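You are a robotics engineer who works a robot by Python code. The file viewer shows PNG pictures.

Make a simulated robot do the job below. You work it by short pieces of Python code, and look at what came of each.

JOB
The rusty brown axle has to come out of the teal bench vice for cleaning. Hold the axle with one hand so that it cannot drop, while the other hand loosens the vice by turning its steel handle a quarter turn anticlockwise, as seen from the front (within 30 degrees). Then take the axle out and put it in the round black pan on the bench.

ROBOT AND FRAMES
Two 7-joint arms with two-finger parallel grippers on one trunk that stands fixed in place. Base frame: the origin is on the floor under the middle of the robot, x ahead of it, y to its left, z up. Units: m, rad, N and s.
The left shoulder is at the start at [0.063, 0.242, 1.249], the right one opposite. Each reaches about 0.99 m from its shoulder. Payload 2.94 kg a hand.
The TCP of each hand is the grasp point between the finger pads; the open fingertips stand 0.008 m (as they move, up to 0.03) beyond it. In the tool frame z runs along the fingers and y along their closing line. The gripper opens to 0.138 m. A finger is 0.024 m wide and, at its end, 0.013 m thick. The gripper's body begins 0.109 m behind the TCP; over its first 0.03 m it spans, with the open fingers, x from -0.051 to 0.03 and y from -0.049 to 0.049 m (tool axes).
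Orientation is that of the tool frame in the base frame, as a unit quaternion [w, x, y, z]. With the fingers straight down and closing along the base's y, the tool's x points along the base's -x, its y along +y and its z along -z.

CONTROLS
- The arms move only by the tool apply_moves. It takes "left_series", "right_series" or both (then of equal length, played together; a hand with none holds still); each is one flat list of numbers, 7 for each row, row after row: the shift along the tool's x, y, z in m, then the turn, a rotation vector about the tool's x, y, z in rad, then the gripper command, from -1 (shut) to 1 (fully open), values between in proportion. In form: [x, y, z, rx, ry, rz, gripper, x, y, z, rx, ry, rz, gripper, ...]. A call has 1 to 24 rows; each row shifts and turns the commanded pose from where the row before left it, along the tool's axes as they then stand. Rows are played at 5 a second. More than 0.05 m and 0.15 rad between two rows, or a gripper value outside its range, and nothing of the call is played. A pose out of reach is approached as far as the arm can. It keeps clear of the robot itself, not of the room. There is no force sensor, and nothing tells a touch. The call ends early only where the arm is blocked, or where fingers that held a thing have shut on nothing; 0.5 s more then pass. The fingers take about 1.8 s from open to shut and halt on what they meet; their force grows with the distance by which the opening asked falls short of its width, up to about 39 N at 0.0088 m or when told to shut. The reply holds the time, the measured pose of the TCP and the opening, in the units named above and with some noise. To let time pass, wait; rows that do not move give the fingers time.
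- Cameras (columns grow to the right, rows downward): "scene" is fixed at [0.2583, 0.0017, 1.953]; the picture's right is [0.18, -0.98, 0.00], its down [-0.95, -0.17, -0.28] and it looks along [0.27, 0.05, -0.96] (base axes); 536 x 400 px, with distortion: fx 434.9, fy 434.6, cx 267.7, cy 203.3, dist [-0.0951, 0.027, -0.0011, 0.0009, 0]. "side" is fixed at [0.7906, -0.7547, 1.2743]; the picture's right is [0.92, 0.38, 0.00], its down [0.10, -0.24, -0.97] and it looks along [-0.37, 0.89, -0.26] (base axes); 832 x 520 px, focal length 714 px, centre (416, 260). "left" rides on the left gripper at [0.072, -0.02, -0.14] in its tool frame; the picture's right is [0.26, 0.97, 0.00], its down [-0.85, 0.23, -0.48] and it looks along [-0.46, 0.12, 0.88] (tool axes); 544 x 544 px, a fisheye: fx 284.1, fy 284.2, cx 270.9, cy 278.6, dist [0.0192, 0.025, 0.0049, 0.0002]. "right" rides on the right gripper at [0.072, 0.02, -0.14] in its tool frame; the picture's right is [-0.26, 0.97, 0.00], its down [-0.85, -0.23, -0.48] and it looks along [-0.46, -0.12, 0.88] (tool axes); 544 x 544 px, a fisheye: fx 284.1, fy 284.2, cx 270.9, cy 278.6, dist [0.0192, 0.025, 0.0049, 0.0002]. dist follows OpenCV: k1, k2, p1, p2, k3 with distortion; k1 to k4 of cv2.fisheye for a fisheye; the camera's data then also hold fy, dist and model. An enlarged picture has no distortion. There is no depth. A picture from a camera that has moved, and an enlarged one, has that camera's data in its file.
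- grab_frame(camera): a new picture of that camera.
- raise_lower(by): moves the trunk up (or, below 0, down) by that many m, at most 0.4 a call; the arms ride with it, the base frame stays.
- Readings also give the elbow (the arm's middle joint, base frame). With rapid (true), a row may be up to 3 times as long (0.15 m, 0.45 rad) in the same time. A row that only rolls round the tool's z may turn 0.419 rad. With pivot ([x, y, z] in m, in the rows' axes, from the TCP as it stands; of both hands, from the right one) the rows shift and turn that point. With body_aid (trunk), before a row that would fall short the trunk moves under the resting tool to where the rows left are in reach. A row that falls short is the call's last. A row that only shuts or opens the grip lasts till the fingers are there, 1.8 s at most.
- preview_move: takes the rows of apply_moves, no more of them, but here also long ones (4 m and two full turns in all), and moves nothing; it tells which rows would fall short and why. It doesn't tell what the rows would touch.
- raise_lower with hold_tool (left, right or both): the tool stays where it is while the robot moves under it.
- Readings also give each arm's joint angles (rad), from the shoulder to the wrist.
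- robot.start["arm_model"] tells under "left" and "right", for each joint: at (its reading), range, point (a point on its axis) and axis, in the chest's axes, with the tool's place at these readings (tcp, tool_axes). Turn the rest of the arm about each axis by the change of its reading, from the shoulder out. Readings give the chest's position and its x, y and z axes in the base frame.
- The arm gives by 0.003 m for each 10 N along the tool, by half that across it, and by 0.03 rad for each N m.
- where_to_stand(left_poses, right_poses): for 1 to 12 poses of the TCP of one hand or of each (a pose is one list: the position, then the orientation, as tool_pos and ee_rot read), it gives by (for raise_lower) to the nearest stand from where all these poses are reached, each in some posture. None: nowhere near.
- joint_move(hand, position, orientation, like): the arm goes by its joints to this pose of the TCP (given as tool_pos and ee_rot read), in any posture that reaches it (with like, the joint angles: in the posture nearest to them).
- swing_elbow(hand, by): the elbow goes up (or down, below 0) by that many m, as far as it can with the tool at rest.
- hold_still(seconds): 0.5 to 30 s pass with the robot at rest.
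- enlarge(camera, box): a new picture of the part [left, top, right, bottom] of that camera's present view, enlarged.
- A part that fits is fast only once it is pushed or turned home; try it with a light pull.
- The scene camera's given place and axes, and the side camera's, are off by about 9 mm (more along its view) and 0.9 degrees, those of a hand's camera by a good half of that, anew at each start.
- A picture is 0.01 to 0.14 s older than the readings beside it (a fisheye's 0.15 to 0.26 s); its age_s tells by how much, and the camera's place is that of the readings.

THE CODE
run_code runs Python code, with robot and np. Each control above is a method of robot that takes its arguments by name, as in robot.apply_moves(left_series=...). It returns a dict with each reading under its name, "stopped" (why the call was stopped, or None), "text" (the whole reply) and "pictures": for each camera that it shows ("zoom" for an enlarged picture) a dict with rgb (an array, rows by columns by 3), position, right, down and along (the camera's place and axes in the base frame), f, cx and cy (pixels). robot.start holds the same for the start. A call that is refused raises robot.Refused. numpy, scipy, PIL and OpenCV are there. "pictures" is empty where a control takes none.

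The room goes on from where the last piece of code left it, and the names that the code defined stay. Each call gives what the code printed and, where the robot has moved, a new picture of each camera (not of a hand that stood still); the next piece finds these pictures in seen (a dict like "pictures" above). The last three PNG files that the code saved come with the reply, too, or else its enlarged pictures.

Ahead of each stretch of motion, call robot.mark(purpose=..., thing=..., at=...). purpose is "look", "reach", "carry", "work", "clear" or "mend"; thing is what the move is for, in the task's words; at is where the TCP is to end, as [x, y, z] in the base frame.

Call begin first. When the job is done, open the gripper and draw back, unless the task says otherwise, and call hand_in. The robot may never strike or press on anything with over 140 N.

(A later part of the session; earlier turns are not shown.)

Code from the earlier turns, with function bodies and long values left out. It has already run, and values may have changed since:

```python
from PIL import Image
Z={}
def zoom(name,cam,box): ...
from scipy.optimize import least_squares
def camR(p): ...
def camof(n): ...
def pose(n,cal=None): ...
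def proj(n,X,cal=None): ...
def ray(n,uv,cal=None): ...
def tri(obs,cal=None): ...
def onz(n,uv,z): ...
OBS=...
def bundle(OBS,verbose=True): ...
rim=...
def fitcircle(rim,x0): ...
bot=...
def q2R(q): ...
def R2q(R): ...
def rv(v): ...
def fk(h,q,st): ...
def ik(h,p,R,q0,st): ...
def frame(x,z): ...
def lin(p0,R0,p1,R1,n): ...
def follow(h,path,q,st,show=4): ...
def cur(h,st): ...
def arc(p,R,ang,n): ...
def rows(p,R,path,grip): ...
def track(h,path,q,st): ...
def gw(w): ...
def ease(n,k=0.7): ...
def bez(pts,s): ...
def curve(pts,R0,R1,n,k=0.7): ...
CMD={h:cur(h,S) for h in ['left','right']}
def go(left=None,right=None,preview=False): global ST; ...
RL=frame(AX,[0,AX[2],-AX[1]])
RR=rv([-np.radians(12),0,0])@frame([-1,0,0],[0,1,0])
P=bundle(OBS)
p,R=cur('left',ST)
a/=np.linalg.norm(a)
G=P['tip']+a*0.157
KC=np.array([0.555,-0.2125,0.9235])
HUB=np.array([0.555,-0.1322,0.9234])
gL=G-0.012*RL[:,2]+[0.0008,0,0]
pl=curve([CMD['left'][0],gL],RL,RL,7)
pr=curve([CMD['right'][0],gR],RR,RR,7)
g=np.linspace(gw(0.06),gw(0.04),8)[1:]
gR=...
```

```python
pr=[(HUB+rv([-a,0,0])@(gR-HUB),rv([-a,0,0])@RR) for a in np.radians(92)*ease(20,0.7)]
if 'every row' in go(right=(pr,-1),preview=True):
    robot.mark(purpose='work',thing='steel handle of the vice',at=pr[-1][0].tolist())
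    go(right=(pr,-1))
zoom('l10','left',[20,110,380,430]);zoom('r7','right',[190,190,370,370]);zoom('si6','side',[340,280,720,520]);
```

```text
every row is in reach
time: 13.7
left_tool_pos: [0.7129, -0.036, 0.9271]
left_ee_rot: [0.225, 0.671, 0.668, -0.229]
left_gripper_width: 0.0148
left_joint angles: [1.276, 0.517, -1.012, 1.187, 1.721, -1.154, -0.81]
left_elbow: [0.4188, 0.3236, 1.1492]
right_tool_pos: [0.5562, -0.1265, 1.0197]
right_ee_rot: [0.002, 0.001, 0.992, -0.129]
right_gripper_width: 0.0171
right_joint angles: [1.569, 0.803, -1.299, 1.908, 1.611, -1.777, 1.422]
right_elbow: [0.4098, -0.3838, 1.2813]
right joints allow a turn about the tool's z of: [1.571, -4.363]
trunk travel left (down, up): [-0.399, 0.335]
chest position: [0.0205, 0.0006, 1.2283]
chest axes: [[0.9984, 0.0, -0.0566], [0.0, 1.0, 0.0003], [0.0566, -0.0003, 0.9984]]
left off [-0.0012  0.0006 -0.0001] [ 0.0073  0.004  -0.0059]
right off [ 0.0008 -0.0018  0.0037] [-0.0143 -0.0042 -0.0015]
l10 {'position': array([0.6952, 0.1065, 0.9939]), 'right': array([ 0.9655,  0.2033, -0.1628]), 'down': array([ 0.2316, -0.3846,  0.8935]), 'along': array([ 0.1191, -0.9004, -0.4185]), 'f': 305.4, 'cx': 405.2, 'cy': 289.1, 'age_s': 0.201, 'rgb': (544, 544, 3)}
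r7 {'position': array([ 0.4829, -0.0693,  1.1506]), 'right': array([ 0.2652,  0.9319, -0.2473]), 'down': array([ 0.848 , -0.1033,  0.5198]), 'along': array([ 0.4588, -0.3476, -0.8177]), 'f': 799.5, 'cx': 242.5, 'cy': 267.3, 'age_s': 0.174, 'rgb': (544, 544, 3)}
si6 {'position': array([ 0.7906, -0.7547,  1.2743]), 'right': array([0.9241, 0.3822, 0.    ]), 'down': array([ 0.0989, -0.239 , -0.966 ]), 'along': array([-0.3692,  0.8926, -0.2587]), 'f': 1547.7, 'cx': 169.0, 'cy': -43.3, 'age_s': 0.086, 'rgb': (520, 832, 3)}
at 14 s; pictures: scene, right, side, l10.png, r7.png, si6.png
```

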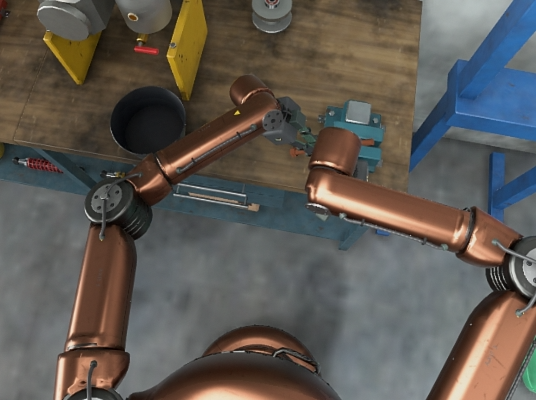

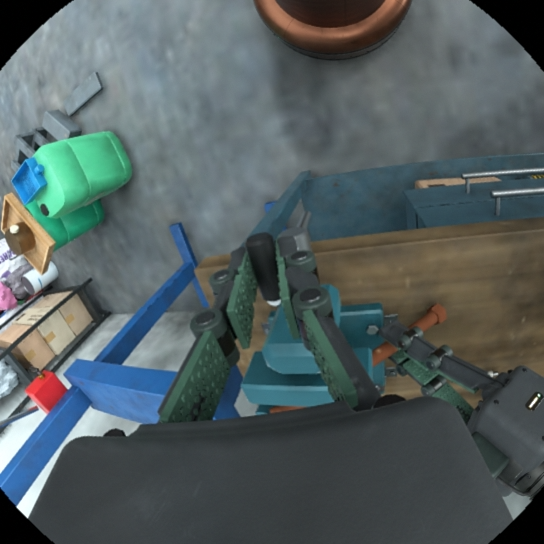

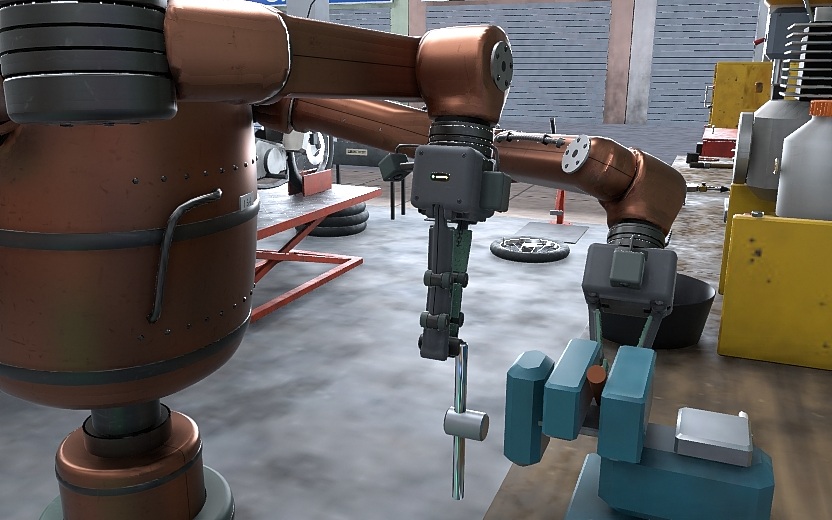

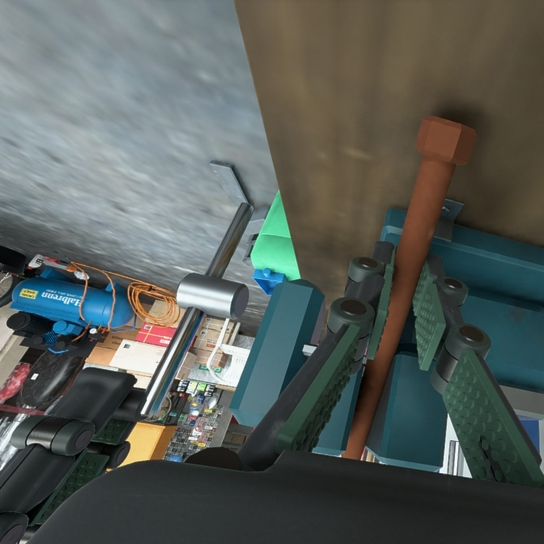

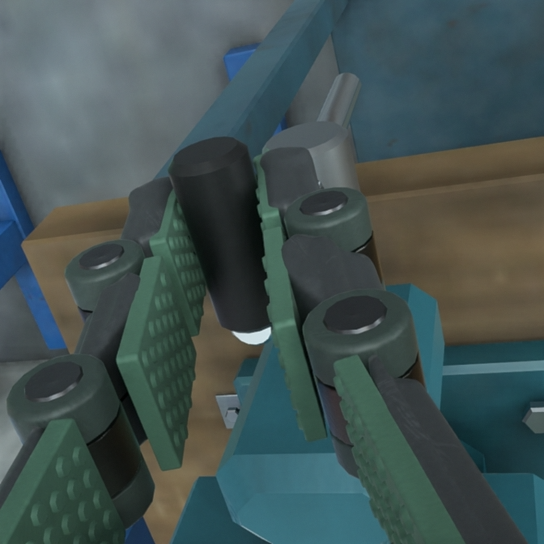

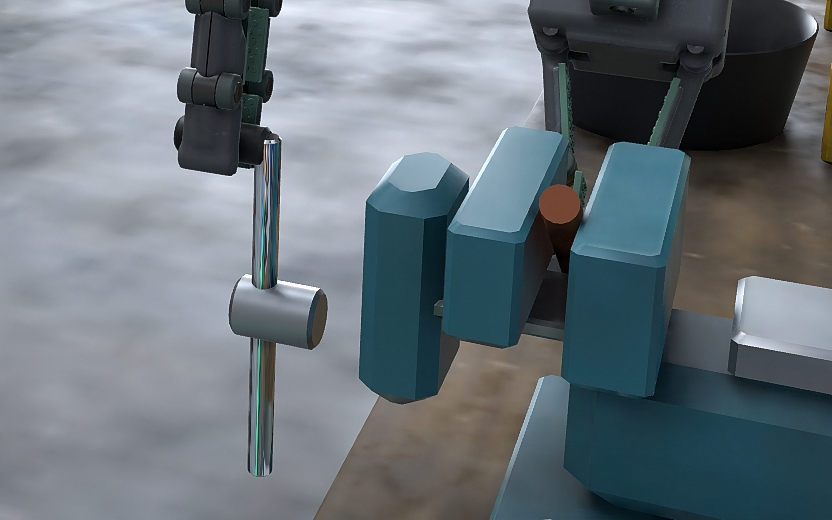

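```python
lo_=tri({'si6':(260,471),'l10':(247,206),'r7':(347,82)}); hi_=tri({'si6':(272,142),'l10':(147,417),'r7':(252,333)})
print(lo_,hi_,'handle angle',np.degrees(np.arctan2((hi_-lo_)[2],-(hi_-lo_)[1])))
RIM=fitcircle(rim,[.72,.35,.93,.09]);BOT=fitcircle(bot,[.72,.35,.86,.08])
print('tap',tri({'scene0':(146,50),'left0':(327,338)}))
print('yellow top',tri({'side0':(733,216),'left0':(293,328),'scene0':(167,55)}))
p,R=CMD['right']; end=np.array([0.545,-0.17,1.13])
path=[(p,R)]+curve([p,p-0.08*R[:,2],end],R,frame([-1,0,0],[0,0,-1]),9)
g=np.r_[gw(0.045),np.linspace(gw(0.05),1,9)]
robot.mark(purpose='clear',thing='steel handle of the vice',at=end.tolist())
go(right=(path,g))
zoom('l11','left',[20,110,380,430]);zoom('r8','right',[190,190,400,400]);zoom('si7','side',[340,280,720,520]);
```

```text
[ 0.5783 -0.134   0.8384] [ 0.5814 -0.1325  1.0096] handle angle 90.49376917215837
[0.7117 0.405  0.9318 0.1007] [ 1.3  1.2  1.7  0.8  1.1  0.6  0.2 -1.1 -1.3 -1.9 -1.4 -1.9  0.7  0.7  0.5  1.   1.1  0.6  0.4  0.9 -0.1 -1.7 -3.1 -1.3 -0.9  1.  -0.1 -0.3  0.5
 -0.3  2.1 -0.1  1.3 -0.1 -0.4 -1.8]
[0.709  0.4016 0.8669 0.0819] [-0.1 -0.1  1.   0.7  0.5  0.5  0.5 -0.   0.4 -0.8 -0.4 -0.4 -1.  -1.2 -0.4  0.8]
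tap [0.8571 0.422  1.0294]
yellow top [0.8248 0.3498 1.0656]
time: 17.0
left_tool_pos: [0.7129, -0.0354, 0.927]
left_ee_rot: [0.225, 0.671, 0.668, -0.229]
left_gripper_width: 0.0148
left_joint angles: [1.276, 0.517, -1.012, 1.187, 1.719, -1.155, -0.81]
left_elbow: [0.4188, 0.3236, 1.1492]
right_tool_pos: [0.544, -0.1711, 1.1318]
right_ee_rot: [0.0, 0.0, 1.0, 0.001]
right_gripper_width: 0.1382
right_joint angles: [1.583, 1.075, -1.049, 1.977, 1.843, -1.745, 1.281]
right_elbow: [0.3555, -0.4687, 1.3183]
right joints allow a turn about the tool's z of: [1.745, -4.189]
trunk travel left (down, up): [-0.399, 0.335]
chest position: [0.021, 0.0009, 1.2282]
chest axes: [[0.9984, 0.0001, -0.057], [-0.0001, 1.0, 0.0], [0.057, 0.0, 0.9984]]
left off [-0.0012  0.0012 -0.0002] [ 0.0073  0.004  -0.0059]
right off [-0.001  -0.0011  0.0018] [0.002 0.    0.   ]
l11 {'position': array([0.695 , 0.1081, 0.9934]), 'right': array([ 0.9652,  0.2047, -0.1627]), 'down': array([ 0.2325, -0.387 ,  0.8923]), 'along': array([ 0.1197, -0.899 , -0.4212]), 'f': 305.4, 'cx': 405.2, 'cy': 289.1, 'age_s': 0.194, 'rgb': (544, 544, 3)}
r8 {'position': array([ 0.4712, -0.1498,  1.2715]), 'right': array([ 0.263 ,  0.9648, -0.0002]), 'down': array([ 0.8495, -0.2315,  0.4741]), 'along': array([ 0.4574, -0.1249, -0.8805]), 'f': 655.7, 'cx': 204.1, 'cy': 225.4, 'age_s': 0.2, 'rgb': (544, 544, 3)}
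si7 {'position': array([ 0.7906, -0.7547,  1.2743]), 'right': array([0.9241, 0.3822, 0.    ]), 'down': array([ 0.0989, -0.239 , -0.966 ]), 'along': array([-0.3692,  0.8926, -0.2587]), 'f': 1547.7, 'cx': 169.0, 'cy': -43.3, 'age_s': 0.079, 'rgb': (520, 832, 3)}
at 17 s; pictures: scene, right, side, l11.png, r8.png, si7.png
```

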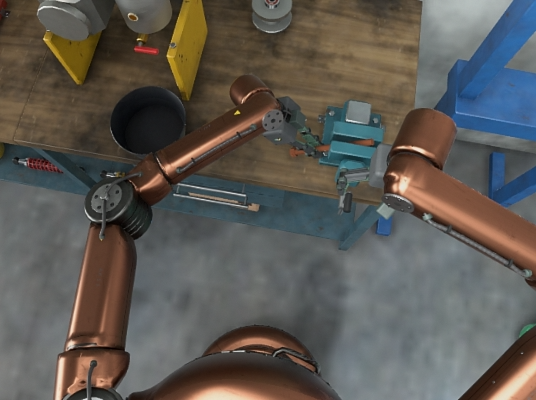

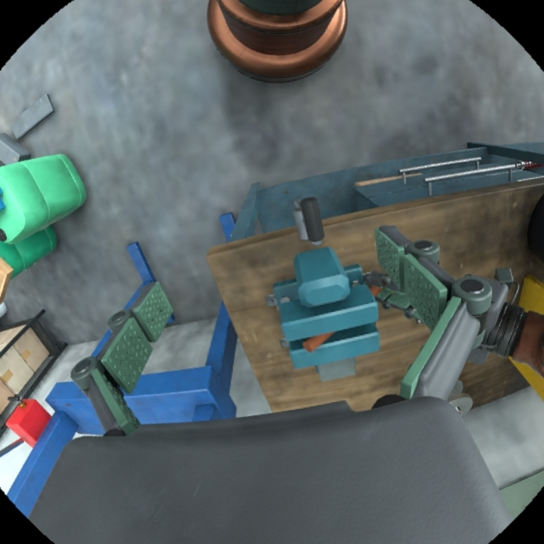

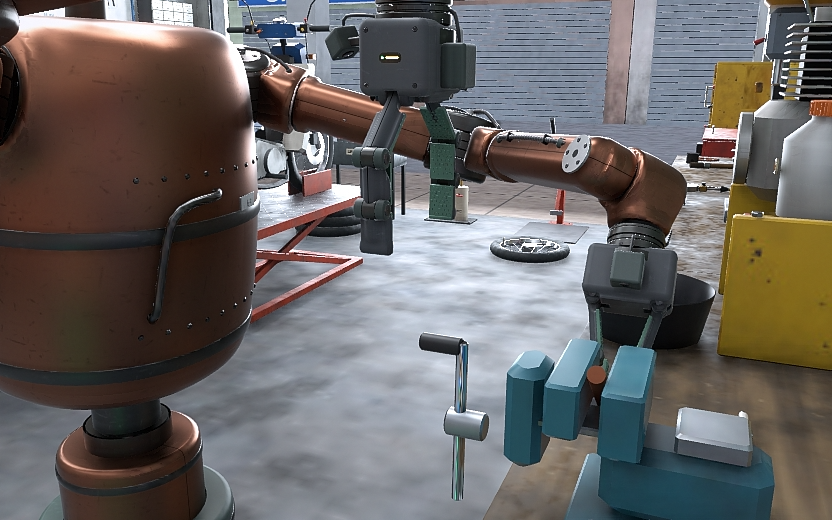

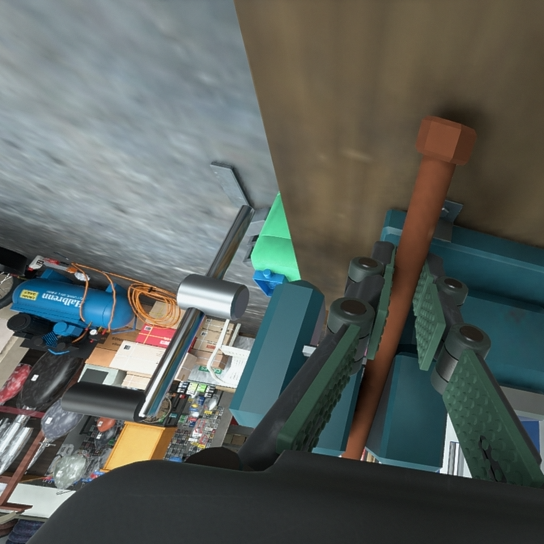

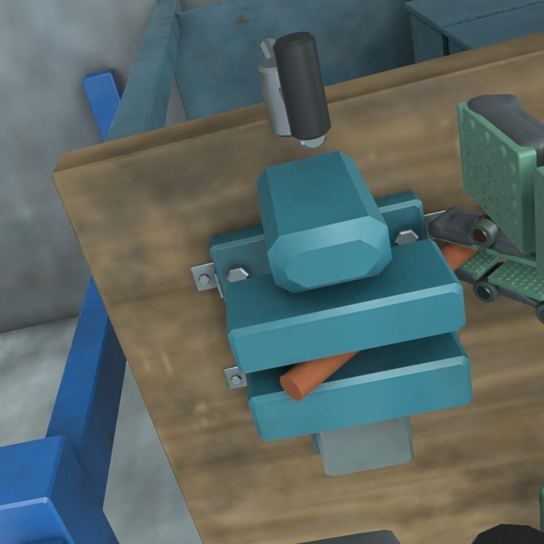

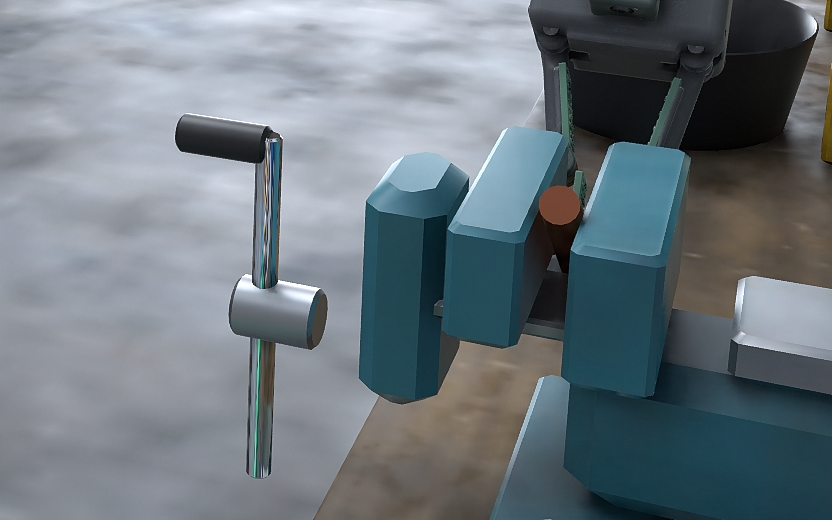

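```python
def Rtilt(deg):
    t=np.radians(deg); return frame([0,np.cos(t),-np.sin(t)],[0,-np.sin(t),-np.cos(t)])
p,R=CMD['left']; hov=np.array([0.7125,0.407,0.995]); RP=Rtilt(22)
pl=curve([p,p+[-0.002,0.05,0.15],[0.7125,0.37,1.11],hov],R,RP,24,0.85)
print(np.array([a for a,b in pl])[::2])
if 'every row' in go(left=(pl,-1),preview=True):
    robot.mark(purpose='carry',thing='rusty brown axle',at=hov.tolist())
    go(left=(pl,-1))
zoom('l12','left',[100,50,460,410]);zoom('sc5','scene',[90,55,220,175]);zoom('si8','side',[540,190,800,370]);
```

```text
[[ 0.7141 -0.0354  0.9304]
 [ 0.7139 -0.0308  0.9412]
 [ 0.7137 -0.0178  0.9625]
 [ 0.7133  0.0123  0.9932]
 [ 0.7129  0.0644  1.0252]
 [ 0.7127  0.1345  1.05  ]
 [ 0.7125  0.2127  1.0627]
 [ 0.7125  0.2871  1.0618]
 [ 0.7125  0.3467  1.0484]
 [ 0.7125  0.3842  1.0275]
 [ 0.7125  0.4007  1.0088]
 [ 0.7125  0.4059  0.9982]]
every row is in reach
time: 22.8
left_tool_pos: [0.7129, 0.4087, 0.9947]
left_ee_rot: [0.132, 0.696, 0.693, -0.134]
left_gripper_width: 0.0157
left_joint angles: [1.279, 1.012, -0.942, 0.97, 1.798, -1.606, -1.351]
left_elbow: [0.3548, 0.4813, 1.2251]
right_tool_pos: [0.5445, -0.1686, 1.131]
right_ee_rot: [-0.001, 0.0, 1.0, 0.0]
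right_gripper_width: 0.1382
right_joint angles: [1.599, 1.079, -1.068, 1.976, 1.85, -1.735, 1.281]
right_elbow: [0.3527, -0.4686, 1.3216]
left joints allow a turn about the tool's z of: [1.571, -4.363]
trunk travel left (down, up): [-0.399, 0.335]
chest position: [0.0217, 0.0011, 1.2277]
chest axes: [[0.9983, 0.0, -0.0578], [0.0, 1.0, -0.0003], [0.0578, 0.0003, 0.9983]]
left off [ 0.0004  0.0017 -0.0003] [ 0.0055  0.002  -0.0047]
right off [-0.0005  0.0014  0.001 ] [ 0.     0.002 -0.   ]
l12 {'position': array([0.6932, 0.5285, 1.0974]), 'right': array([ 0.9661,  0.2391, -0.098 ]), 'down': array([ 0.2284, -0.6129,  0.7565]), 'along': array([ 0.1208, -0.7532, -0.6466]), 'f': 295.1, 'cx': 253.7, 'cy': 361.8, 'age_s': 0.195, 'rgb': (544, 544, 3)}
sc5 {'position': array([0.2583, 0.0017, 1.953 ]), 'right': array([ 0.1808, -0.9835,  0.    ]), 'down': array([-0.9456, -0.1739, -0.275 ]), 'along': array([ 0.2705,  0.0497, -0.9614]), 'f': 1389.1, 'cx': 635.8, 'cy': 486.1, 'age_s': 0.063, 'rgb': (396, 536, 3)}
si8 {'position': array([ 0.7906, -0.7547,  1.2743]), 'right': array([0.9241, 0.3822, 0.    ]), 'down': array([ 0.0989, -0.239 , -0.966 ]), 'along': array([-0.3692,  0.8926, -0.2587]), 'f': 2063.7, 'cx': -317.8, 'cy': 202.2, 'age_s': 0.081, 'rgb': (520, 832, 3)}
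at 23 s; pictures: scene, left, side, l12.png, sc5.png, si8.png
```

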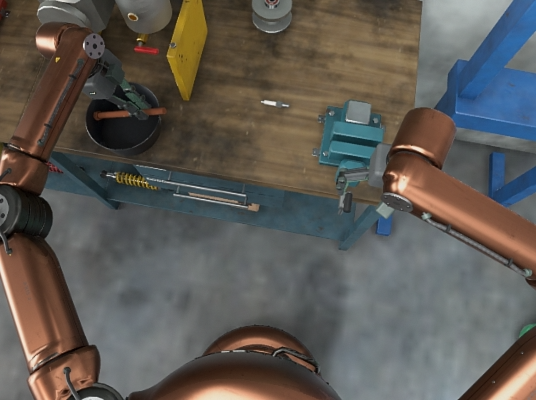

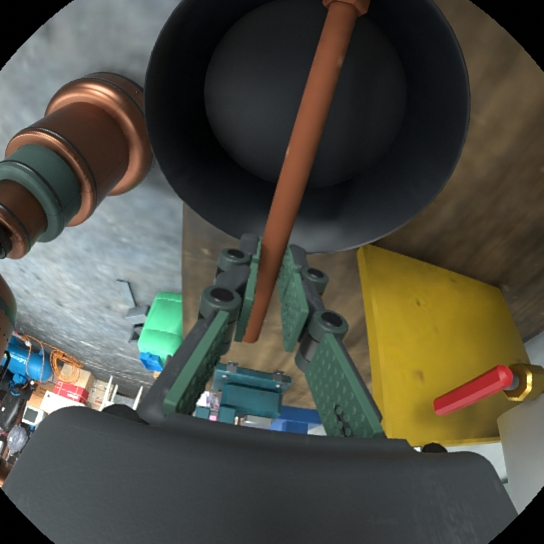

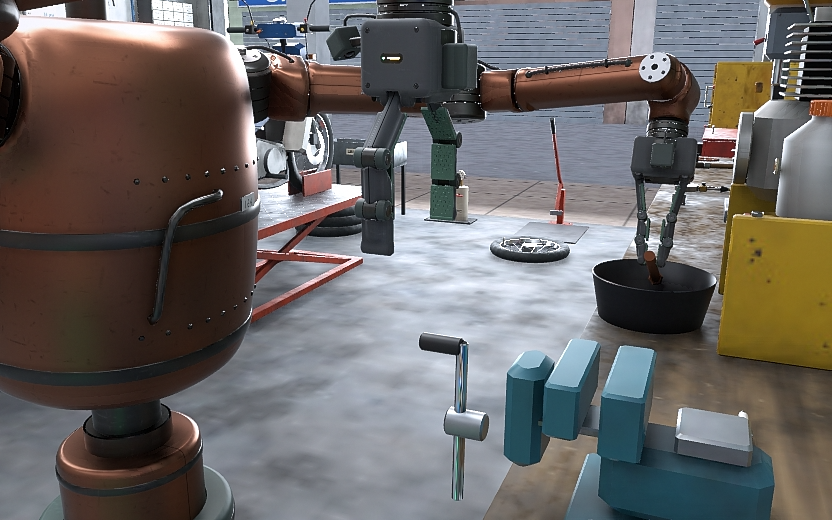

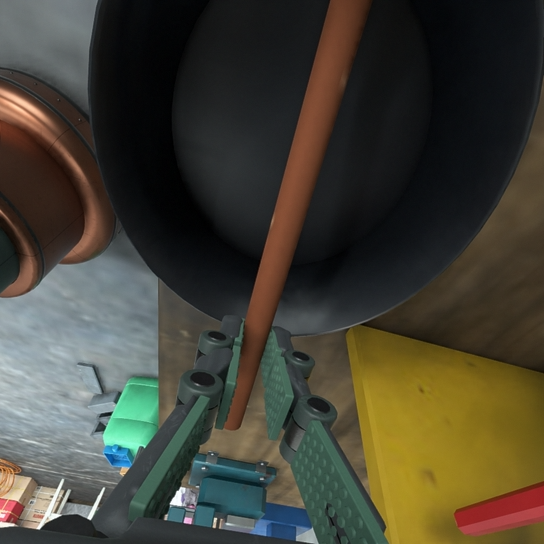

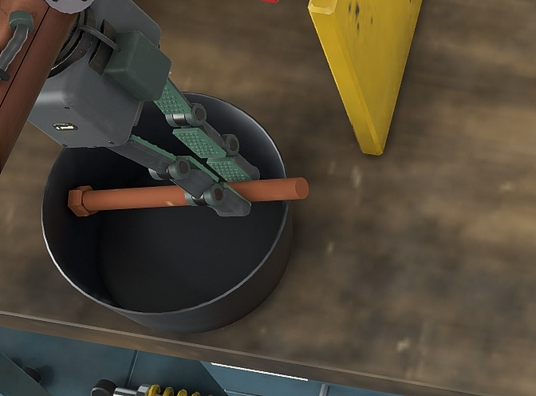

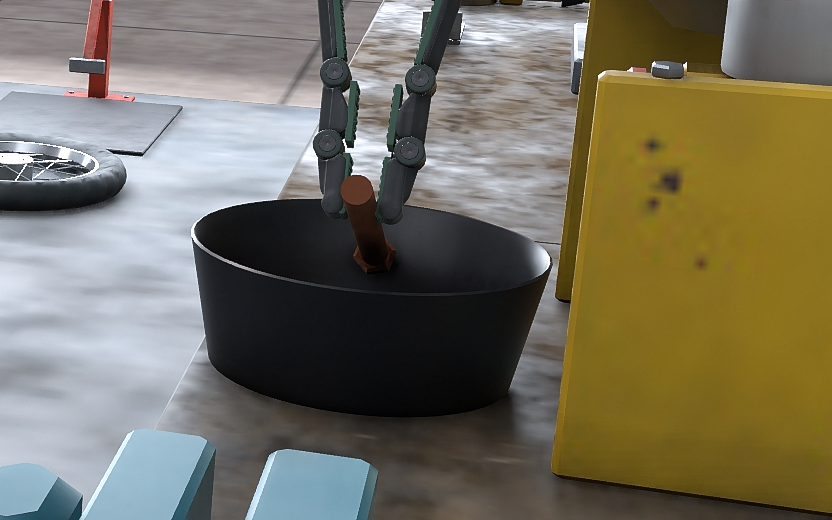

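```python
Z['left1']=seen['left'];Z['scene1']=seen['scene'];Z['side1']=seen['side']
rim2={'sc5':[(41,210),(55,155),(200,93),(250,117),(281,160),(287,200),(272,255),(225,298),(160,314),(100,299),(55,258)],
'si8':[(192,236),(551,262),(300,199),(440,210),(510,229),(420,294),(290,278),(510,286),(220,211)],
'left1':[(145,100),(155,45),(160,165),(200,215),(330,252),(380,239),(430,203),(462,150),(470,100),(455,35)]}
RIM2=fitcircle(rim2,[.72,.45,.93,.1])
bot2={'left1':[(204,92),(215,48),(250,12),(220,140),(260,177),(330,186),(380,158),(406,100),(395,52)]}
def f(x): return [np.linalg.norm(onz('left1',uv,x[0])[:2]-RIM2[:2])-x[1] for uv in bot2['left1']]
s=least_squares(f,[.86,.08]);print(s.x,s.fun)
o={'sc5':(301,188),'si8':(356,190),'l12':(232,425)};tip=tri(o);print(tip,{n:proj(n,tip)-uv for n,uv in o.items()})
o={'sc5':(81,201),'si8':(375,258),'left1':(347,-2)};head=tri(o);print(head,{n:proj(n,head)-uv for n,uv in o.items()})
p,R=cur('left',ST);print(R.T@(tip-p),R.T@(head-p),np.linalg.norm(head-tip))
r=robot.grab_frame(camera='left');print(r['text']);Image.fromarray(r['pictures']['left']['rgb']).save('lnow.png')
zoom('l13','left',[200,210,350,360]);zoom('sc6','scene',[80,70,180,150]);
```

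```text
[0.7137 0.4735 0.9324 0.1   ] [ 1.4  4.1  1.2 -1.1 -1.9 -1.7  1.7  1.7 -0.5 -2.6 -1.1  0.5 -0.  -1.6 -1.3 -1.1  0.4 -3.3 -0.4 -2.5  1.3  1.6  1.5  1.6  0.9  1.2  0.3 -0.  -0.2
 -0.1]
[0.8614 0.0822] [ 0.0016  0.0015  0.0003 -0.0004  0.0005  0.0005 -0.0008 -0.0012 -0.0021]
[0.714  0.3437 0.9976] {'sc5': array([ 1.9322, -0.5197]), 'si8': array([ 0.7205, -3.6236]), 'l12': array([-0.6891, -3.0243])}
[0.7137 0.556  0.9009] {'sc5': array([2.3479, 1.6573]), 'si8': array([-0.6046, -1.5291]), 'left1': array([ 2.6807, -1.8293])}
[-0.0615  0.0014  0.0214] [0.1715 0.0002 0.0327] 0.2333055009796259
taken
l13 {'position': array([0.6932, 0.5285, 1.0974]), 'right': array([ 0.9661,  0.2391, -0.098 ]), 'down': array([ 0.2284, -0.6129,  0.7565]), 'along': array([ 0.1208, -0.7532, -0.6466]), 'f': 981.2, 'cx': 256.2, 'cy': 247.5, 'age_s': 0.195, 'rgb': (544, 544, 3)}
sc6 {'position': array([0.2583, 0.0017, 1.953 ]), 'right': array([ 0.1808, -0.9835,  0.    ]), 'down': array([-0.9456, -0.1739, -0.275 ]), 'along': array([ 0.2705,  0.0497, -0.9614]), 'f': 2069.9, 'cx': 936.7, 'cy': 650.8, 'age_s': 0.063, 'rgb': (396, 536, 3)}
at 23 s; pictures: lnow.png, l13.png, sc6.png
```

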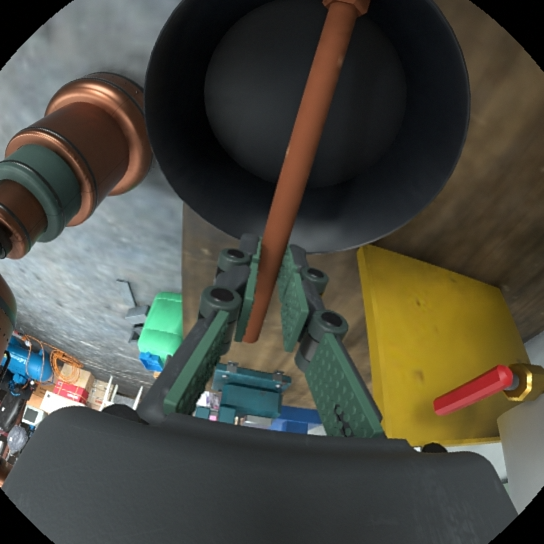

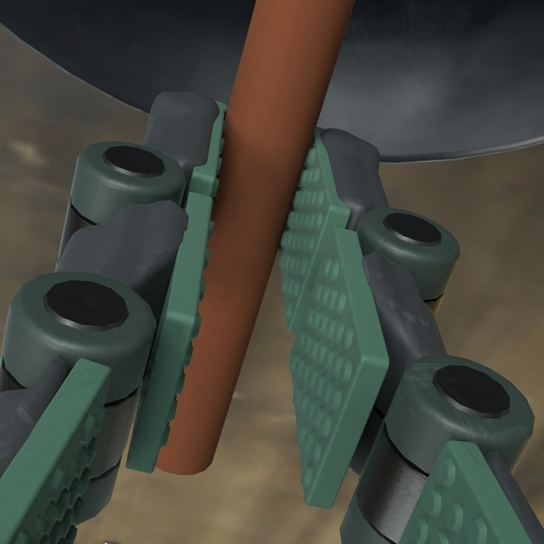

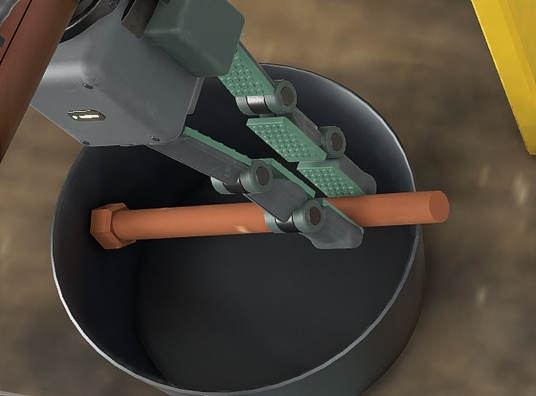

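```python
p,R=CMD['left']; gp=p+0.0243*R[:,2]; RS=Rtilt(18.6)
pset=gp+[0.0005,-0.008,-0.0365]-0.0243*RS[:,2]
robot.mark(purpose='carry',thing='rusty brown axle',at=pset.tolist())
go(left=(curve([p,pset],R,RS,6),-1))
Z['left2']=ST['pictures']['left'] if 'left' in ST['pictures'] else None
zoom('l14','left',[180,160,380,360]);zoom('sc7','scene',[80,80,180,160]);zoom('si9','side',[570,230,750,345]);
```

```text
time: 24.5
left_tool_pos: [0.7131, 0.3983, 0.9592]
left_ee_rot: [0.114, 0.699, 0.696, -0.114]
left_gripper_width: 0.0157
left_joint angles: [1.236, 0.998, -0.965, 1.04, 1.74, -1.545, -1.302]
left_elbow: [0.3551, 0.4793, 1.2093]
right_tool_pos: [0.5444, -0.1686, 1.1311]
right_ee_rot: [-0.001, 0.0, 1.0, 0.0]
right_gripper_width: 0.1382
right_joint angles: [1.599, 1.079, -1.068, 1.976, 1.85, -1.735, 1.281]
right_elbow: [0.3527, -0.4686, 1.3216]
left joints allow a turn about the tool's z of: [1.571, -4.363]
trunk travel left (down, up): [-0.399, 0.335]
chest position: [0.0217, 0.0012, 1.2277]
chest axes: [[0.9983, 0.0, -0.0577], [0.0, 1.0, -0.0004], [0.0577, 0.0004, 0.9983]]
left off [0.0001 0.0007 0.0002] [ 0.0006 -0.0007 -0.0042]
right off [-0.0006  0.0014  0.0011] [ 0.     0.002 -0.   ]
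l14 {'position': array([0.6949, 0.5103, 1.0693]), 'right': array([ 0.9662,  0.2439, -0.0832]), 'down': array([ 0.2273, -0.6548,  0.7209]), 'along': array([ 0.1214, -0.7154, -0.6881]), 'f': 700.6, 'cx': 244.9, 'cy': 326.2, 'age_s': 0.217, 'rgb': (544, 544, 3)}
sc7 {'position': array([0.2583, 0.0017, 1.953 ]), 'right': array([ 0.1808, -0.9835,  0.    ]), 'down': array([-0.9456, -0.1739, -0.275 ]), 'along': array([ 0.2705,  0.0497, -0.9614]), 'f': 2076.4, 'cx': 937.9, 'cy': 603.2, 'age_s': 0.052, 'rgb': (396, 536, 3)}
si9 {'position': array([ 0.7906, -0.7547,  1.2743]), 'right': array([0.9241, 0.3822, 0.    ]), 'down': array([ 0.0989, -0.239 , -0.966 ]), 'along': array([-0.3692,  0.8926, -0.2587]), 'f': 3230.1, 'cx': -687.3, 'cy': 135.7, 'age_s': 0.069, 'rgb': (520, 832, 3)}
at 24 s; pictures: scene, left, side, l14.png, sc7.png, si9.png
```

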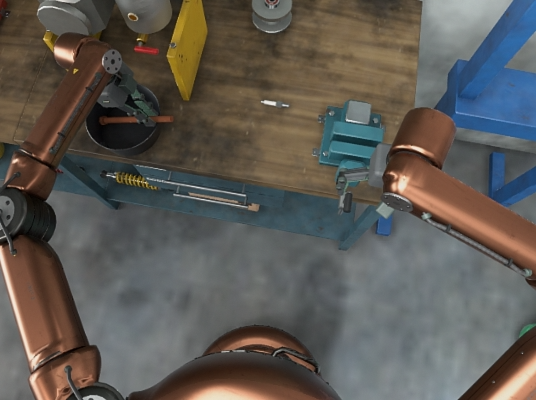

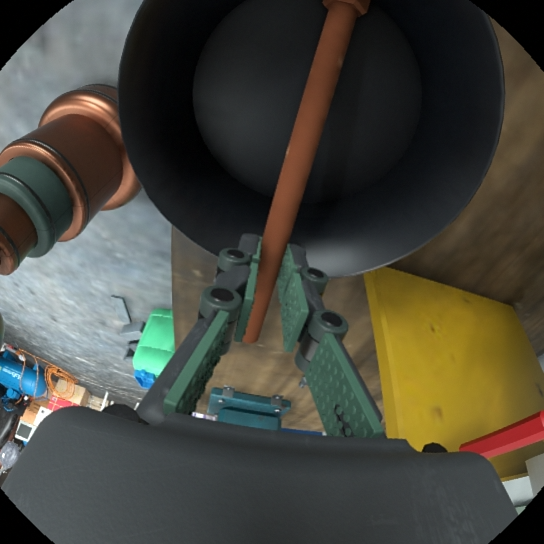

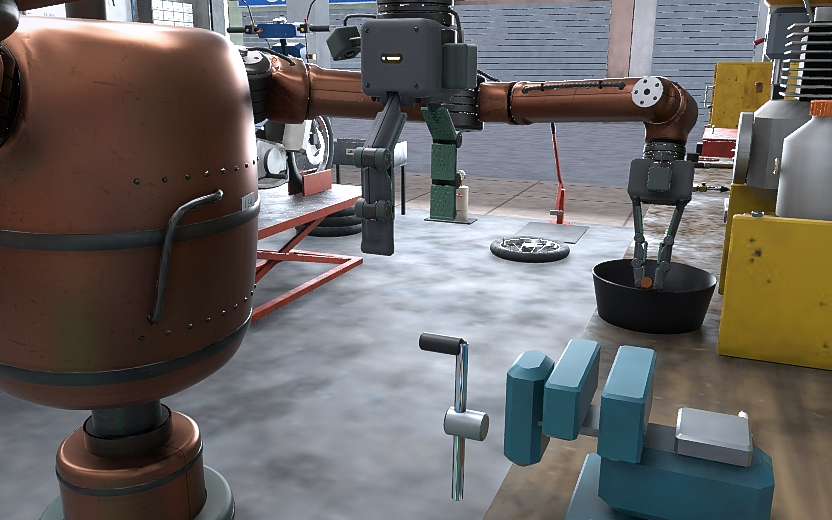

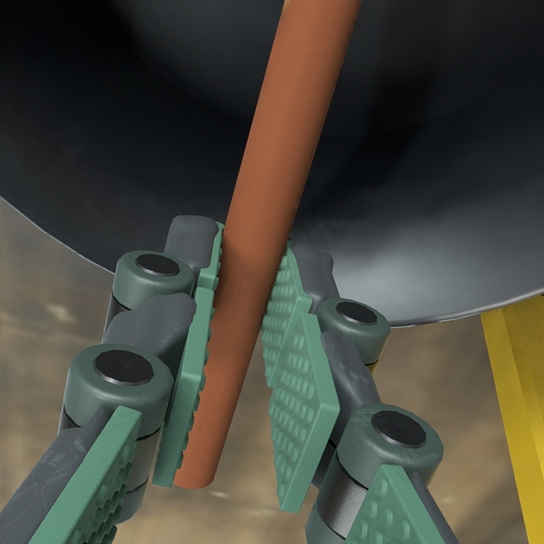

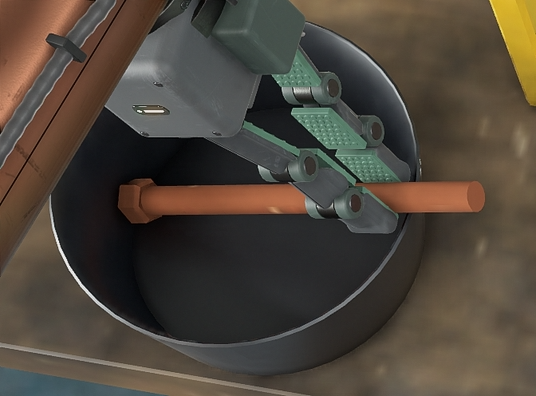

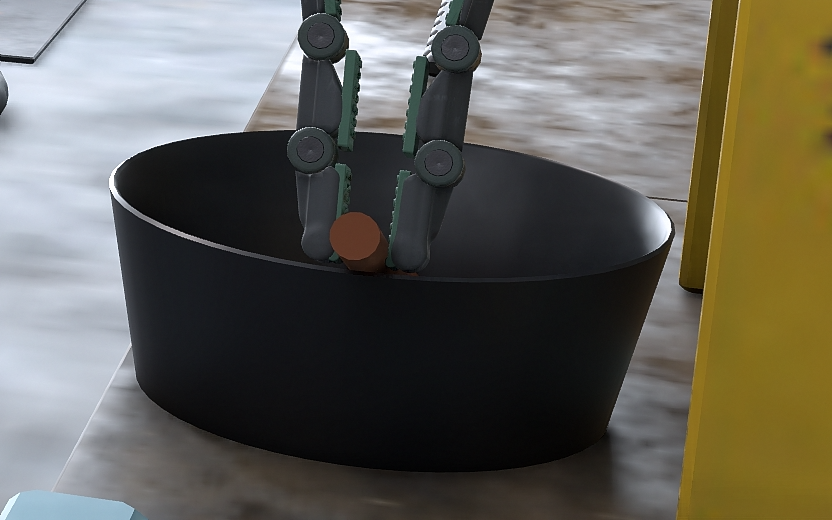

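```python
robot.mark(purpose='clear',thing='rusty brown axle',at=pset.tolist())
go(left=([CMD['left']],gw(0.046)))
zoom('l15','left',[180,160,380,360]);zoom('sc8','scene',[80,80,180,160]);zoom('si10','side',[570,230,750,345]);
```

```text
time: 25.4
left_tool_pos: [0.7126, 0.398, 0.9622]
left_ee_rot: [0.114, 0.698, 0.698, -0.114]
left_gripper_width: 0.0455
left_joint angles: [1.236, 0.998, -0.963, 1.04, 1.742, -1.545, -1.304]
left_elbow: [0.3551, 0.4793, 1.2093]
right_tool_pos: [0.544, -0.169, 1.1311]
right_ee_rot: [-0.001, 0.0, 1.0, 0.0]
right_gripper_width: 0.1382
right_joint angles: [1.597, 1.079, -1.068, 1.976, 1.85, -1.735, 1.281]
right_elbow: [0.3527, -0.4686, 1.3216]
left joints allow a turn about the tool's z of: [1.571, -4.363]
trunk travel left (down, up): [-0.399, 0.335]
chest position: [0.0212, 0.0007, 1.2277]
chest axes: [[0.9984, 0.0, -0.0573], [0.0, 1.0, 0.0], [0.0573, 0.0, 0.9984]]
left off [-0.0004  0.0004  0.0032] [0.0008 0.     0.    ]
right off [-0.001   0.001   0.0011] [ 0.     0.002 -0.   ]
l15 {'position': array([0.6943, 0.5107, 1.0701]), 'right': array([ 0.966 ,  0.2448, -0.0829]), 'down': array([ 0.2275, -0.6532,  0.7221]), 'along': array([ 0.1226, -0.7165, -0.6868]), 'f': 700.6, 'cx': 244.9, 'cy': 326.2, 'age_s': 0.204, 'rgb': (544, 544, 3)}
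sc8 {'position': array([0.2583, 0.0017, 1.953 ]), 'right': array([ 0.1808, -0.9835,  0.    ]), 'down': array([-0.9456, -0.1739, -0.275 ]), 'along': array([ 0.2705,  0.0497, -0.9614]), 'f': 2076.4, 'cx': 937.9, 'cy': 603.2, 'age_s': 0.071, 'rgb': (396, 536, 3)}
si10 {'position': array([ 0.7906, -0.7547,  1.2743]), 'right': array([0.9241, 0.3822, 0.    ]), 'down': array([ 0.0989, -0.239 , -0.966 ]), 'along': array([-0.3692,  0.8926, -0.2587]), 'f': 3230.1, 'cx': -687.3, 'cy': 135.7, 'age_s': 0.089, 'rgb': (520, 832, 3)}
at 25 s; pictures: scene, left, side, l15.png, sc8.png, si10.png
```

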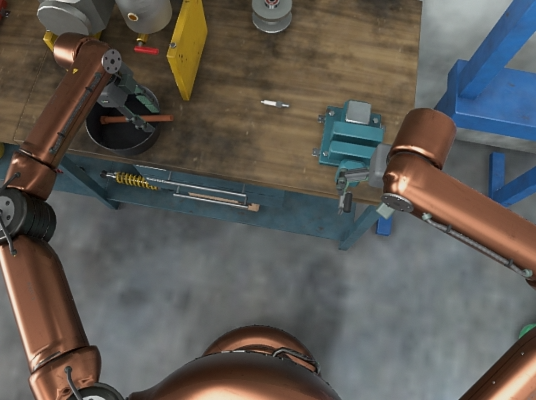

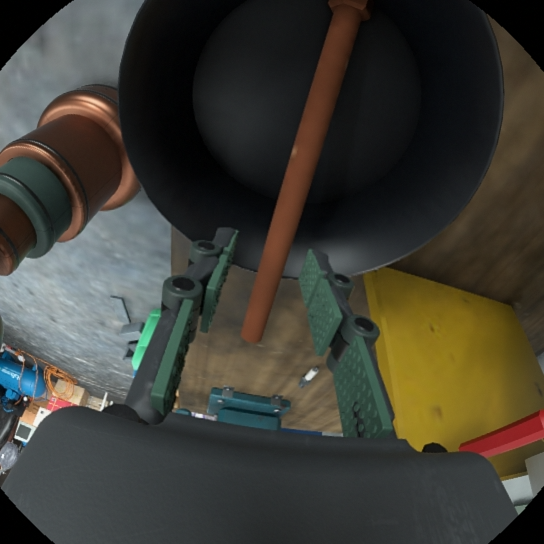

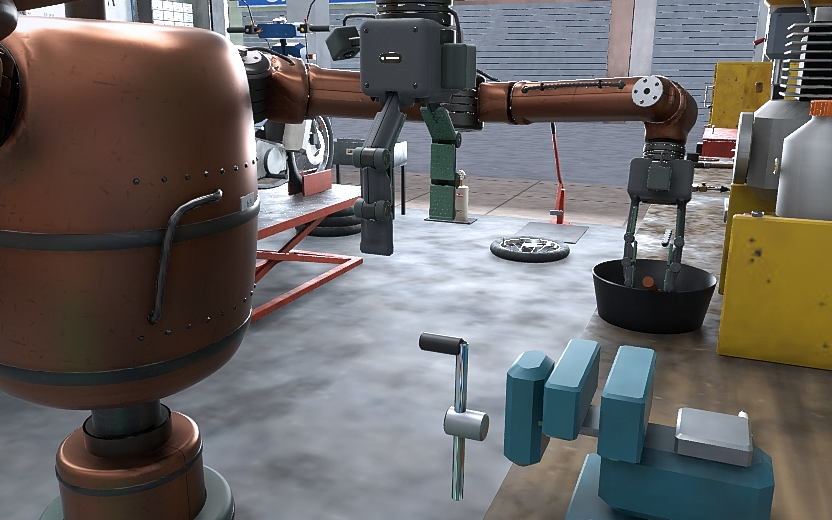

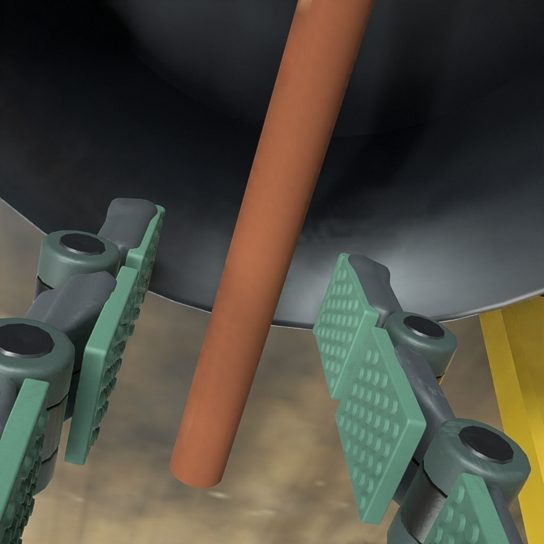

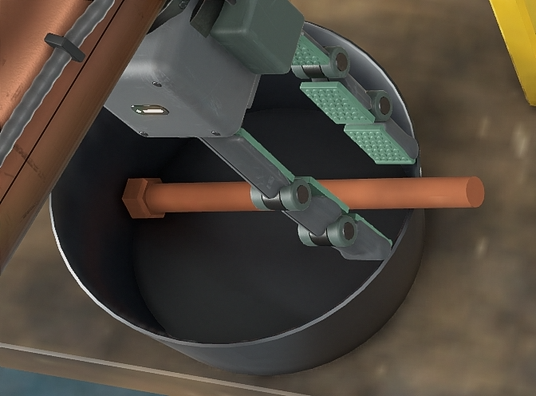

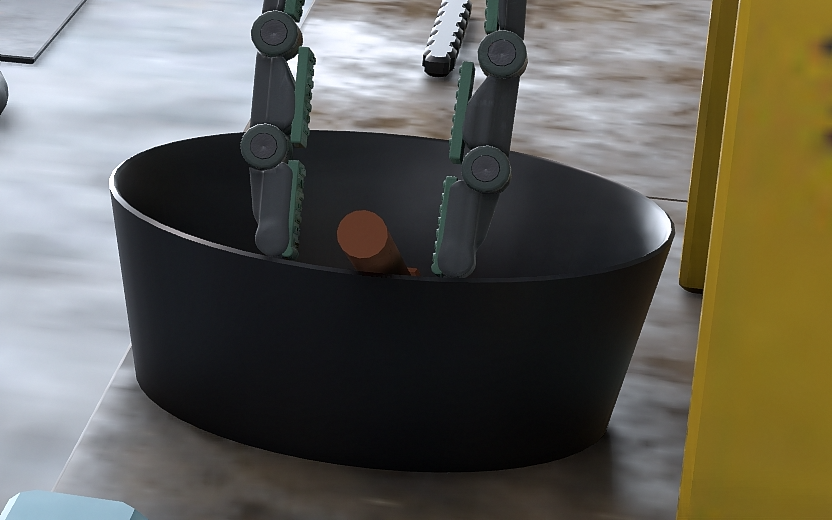

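```python
p,R=CMD['left']; x=0.7138
a=np.array([x,0.420,0.904]); b=np.array([0.7130,0.346,0.904])
pl=curve([p,[x,0.430,0.957],[x,0.430,0.91],a],R,R,6,0.5)+curve([a,b],R,R,12,0.6)
robot.mark(purpose='mend',thing='round black pan',at=b.tolist())
go(left=(pl,gw(0.046)))
zoom('sc9','scene',[90,55,220,175]);zoom('si11','side',[560,230,800,380]);
```

```text
time: 29.3
left_tool_pos: [0.7128, 0.3467, 0.9059]
left_ee_rot: [0.113, 0.699, 0.697, -0.114]
left_gripper_width: 0.0461
left_joint angles: [1.175, 0.941, -0.993, 1.121, 1.7, -1.438, -1.216]
left_elbow: [0.357, 0.4732, 1.1759]
right_tool_pos: [0.5442, -0.1689, 1.1312]
right_ee_rot: [-0.001, 0.0, 1.0, 0.0]
right_gripper_width: 0.1382
right_joint angles: [1.599, 1.079, -1.068, 1.976, 1.85, -1.735, 1.281]
right_elbow: [0.3527, -0.4686, 1.3216]
left joints allow a turn about the tool's z of: [1.745, -4.189]
trunk travel left (down, up): [-0.399, 0.335]
chest position: [0.0214, 0.0009, 1.2277]
chest axes: [[0.9983, 0.0, -0.0575], [0.0, 1.0, -0.0001], [0.0575, 0.0001, 0.9983]]
left off [-0.0002  0.0007  0.0019] [ 0.0022  0.0009 -0.003 ]
right off [-0.0008  0.0011  0.0012] [ 0.     0.002 -0.   ]
sc9 {'position': array([0.2583, 0.0017, 1.953 ]), 'right': array([ 0.1808, -0.9835,  0.    ]), 'down': array([-0.9456, -0.1739, -0.275 ]), 'along': array([ 0.2705,  0.0497, -0.9614]), 'f': 1389.1, 'cx': 635.8, 'cy': 486.1, 'age_s': 0.05, 'rgb': (396, 536, 3)}
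si11 {'position': array([ 0.7906, -0.7547,  1.2743]), 'right': array([0.9241, 0.3822, 0.    ]), 'down': array([ 0.0989, -0.239 , -0.966 ]), 'along': array([-0.3692,  0.8926, -0.2587]), 'f': 2476.4, 'cx': -499.2, 'cy': 104.0, 'age_s': 0.068, 'rgb': (520, 832, 3)}
at 29 s; pictures: scene, left, side, sc9.png, si11.png
```

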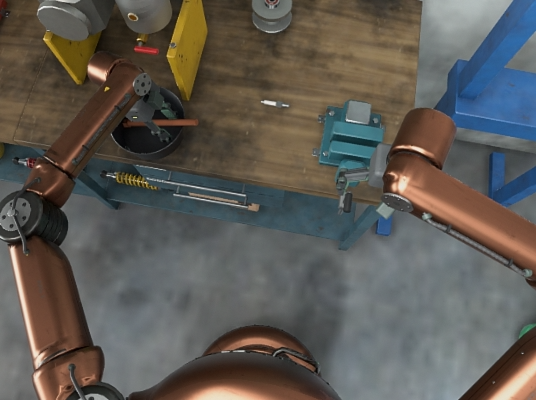

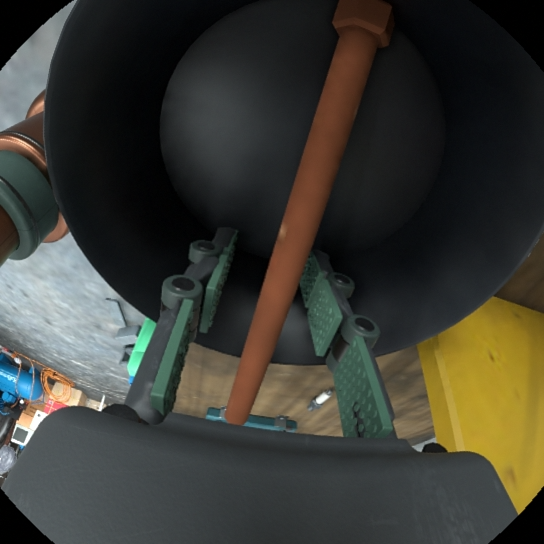

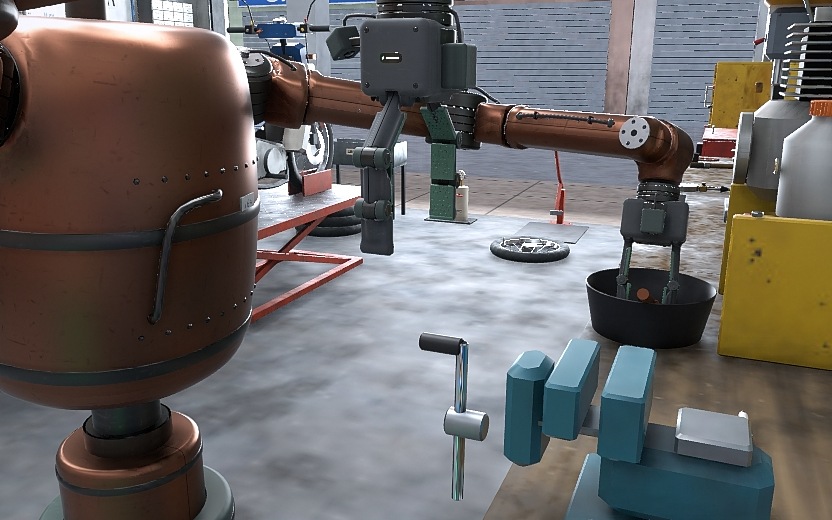

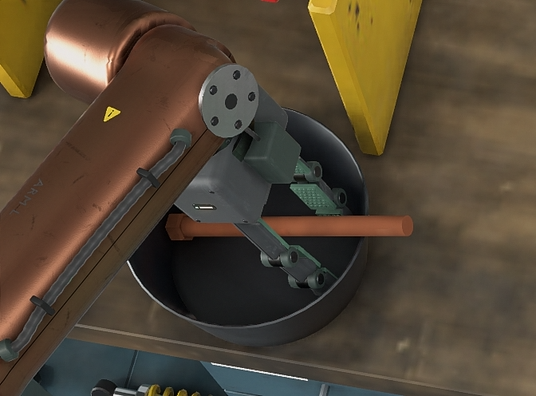

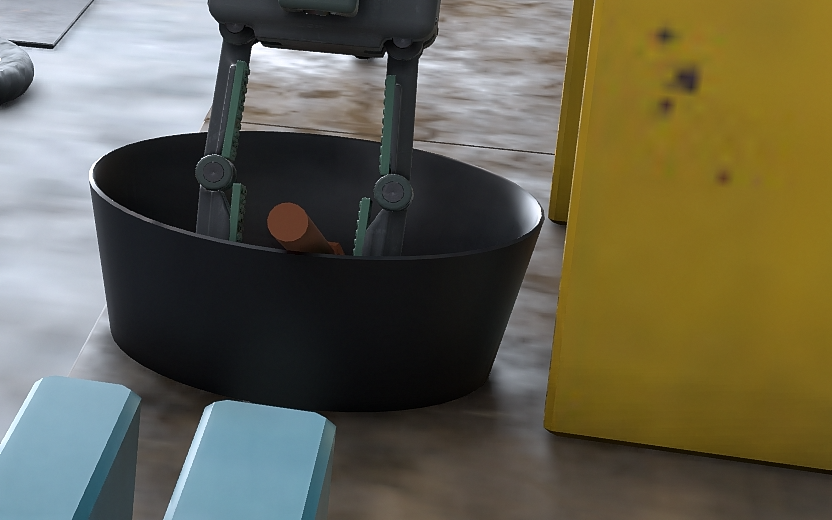

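```python
p,R=CMD['left']; end=np.array([0.67,0.40,1.12])
pl=curve([p,p+[0,0.035,0.07],p+[0,0.05,0.17],end],R,R,12,0.7)
g=[np.interp(a[2],[0.985,1.11],[gw(0.046),1]) for a,b in pl]
robot.mark(purpose='clear',thing='round black pan',at=end.tolist())
go(left=(pl,g))
zoom('sc10','scene',[90,55,220,175]);zoom('si12','side',[380,230,800,510]);zoom('l16','left',[150,0,450,300]);
```

```text
time: 32.2
left_tool_pos: [0.6712, 0.4003, 1.1198]
left_ee_rot: [0.114, 0.698, 0.698, -0.111]
left_gripper_width: 0.1377
left_joint angles: [1.384, 1.185, -0.902, 1.244, 1.857, -1.742, -1.133]
left_elbow: [0.3218, 0.5143, 1.2811]
right_tool_pos: [0.5441, -0.1689, 1.1312]
right_ee_rot: [-0.001, 0.0, 1.0, 0.0]
right_gripper_width: 0.1382
right_joint angles: [1.599, 1.079, -1.068, 1.976, 1.852, -1.737, 1.281]
right_elbow: [0.3527, -0.4686, 1.3216]
left joints allow a turn about the tool's z of: [1.745, -4.189]
trunk travel left (down, up): [-0.399, 0.335]
chest position: [0.0214, 0.0009, 1.2272]
chest axes: [[0.9983, 0.0, -0.0577], [0.0, 1.0, -0.0002], [0.0577, 0.0001, 0.9983]]
left off [ 0.0012  0.0003 -0.0002] [ 0.005  -0.0042  0.0007]
right off [-0.0009  0.0011  0.0012] [ 0.     0.002 -0.   ]
sc10 {'position': array([0.2583, 0.0017, 1.953 ]), 'right': array([ 0.1808, -0.9835,  0.    ]), 'down': array([-0.9456, -0.1739, -0.275 ]), 'along': array([ 0.2705,  0.0497, -0.9614]), 'f': 1389.1, 'cx': 635.8, 'cy': 486.1, 'age_s': 0.092, 'rgb': (396, 536, 3)}
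si12 {'position': array([ 0.7906, -0.7547,  1.2743]), 'right': array([0.9241, 0.3822, 0.    ]), 'down': array([ 0.0989, -0.239 , -0.966 ]), 'along': array([-0.3692,  0.8926, -0.2587]), 'f': 1326.6, 'cx': 92.9, 'cy': 55.7, 'age_s': 0.043, 'rgb': (520, 832, 3)}
l16 {'position': array([0.6508, 0.5123, 1.2298]), 'right': array([ 0.965 ,  0.2501, -0.0785]), 'down': array([ 0.2282, -0.6543,  0.7209]), 'along': array([ 0.129 , -0.7136, -0.6885]), 'f': 318.8, 'cx': 208.0, 'cy': 516.3, 'age_s': 0.191, 'rgb': (544, 544, 3)}
at 32 s; pictures: scene, left, side, sc10.png, si12.png, l16.png
```

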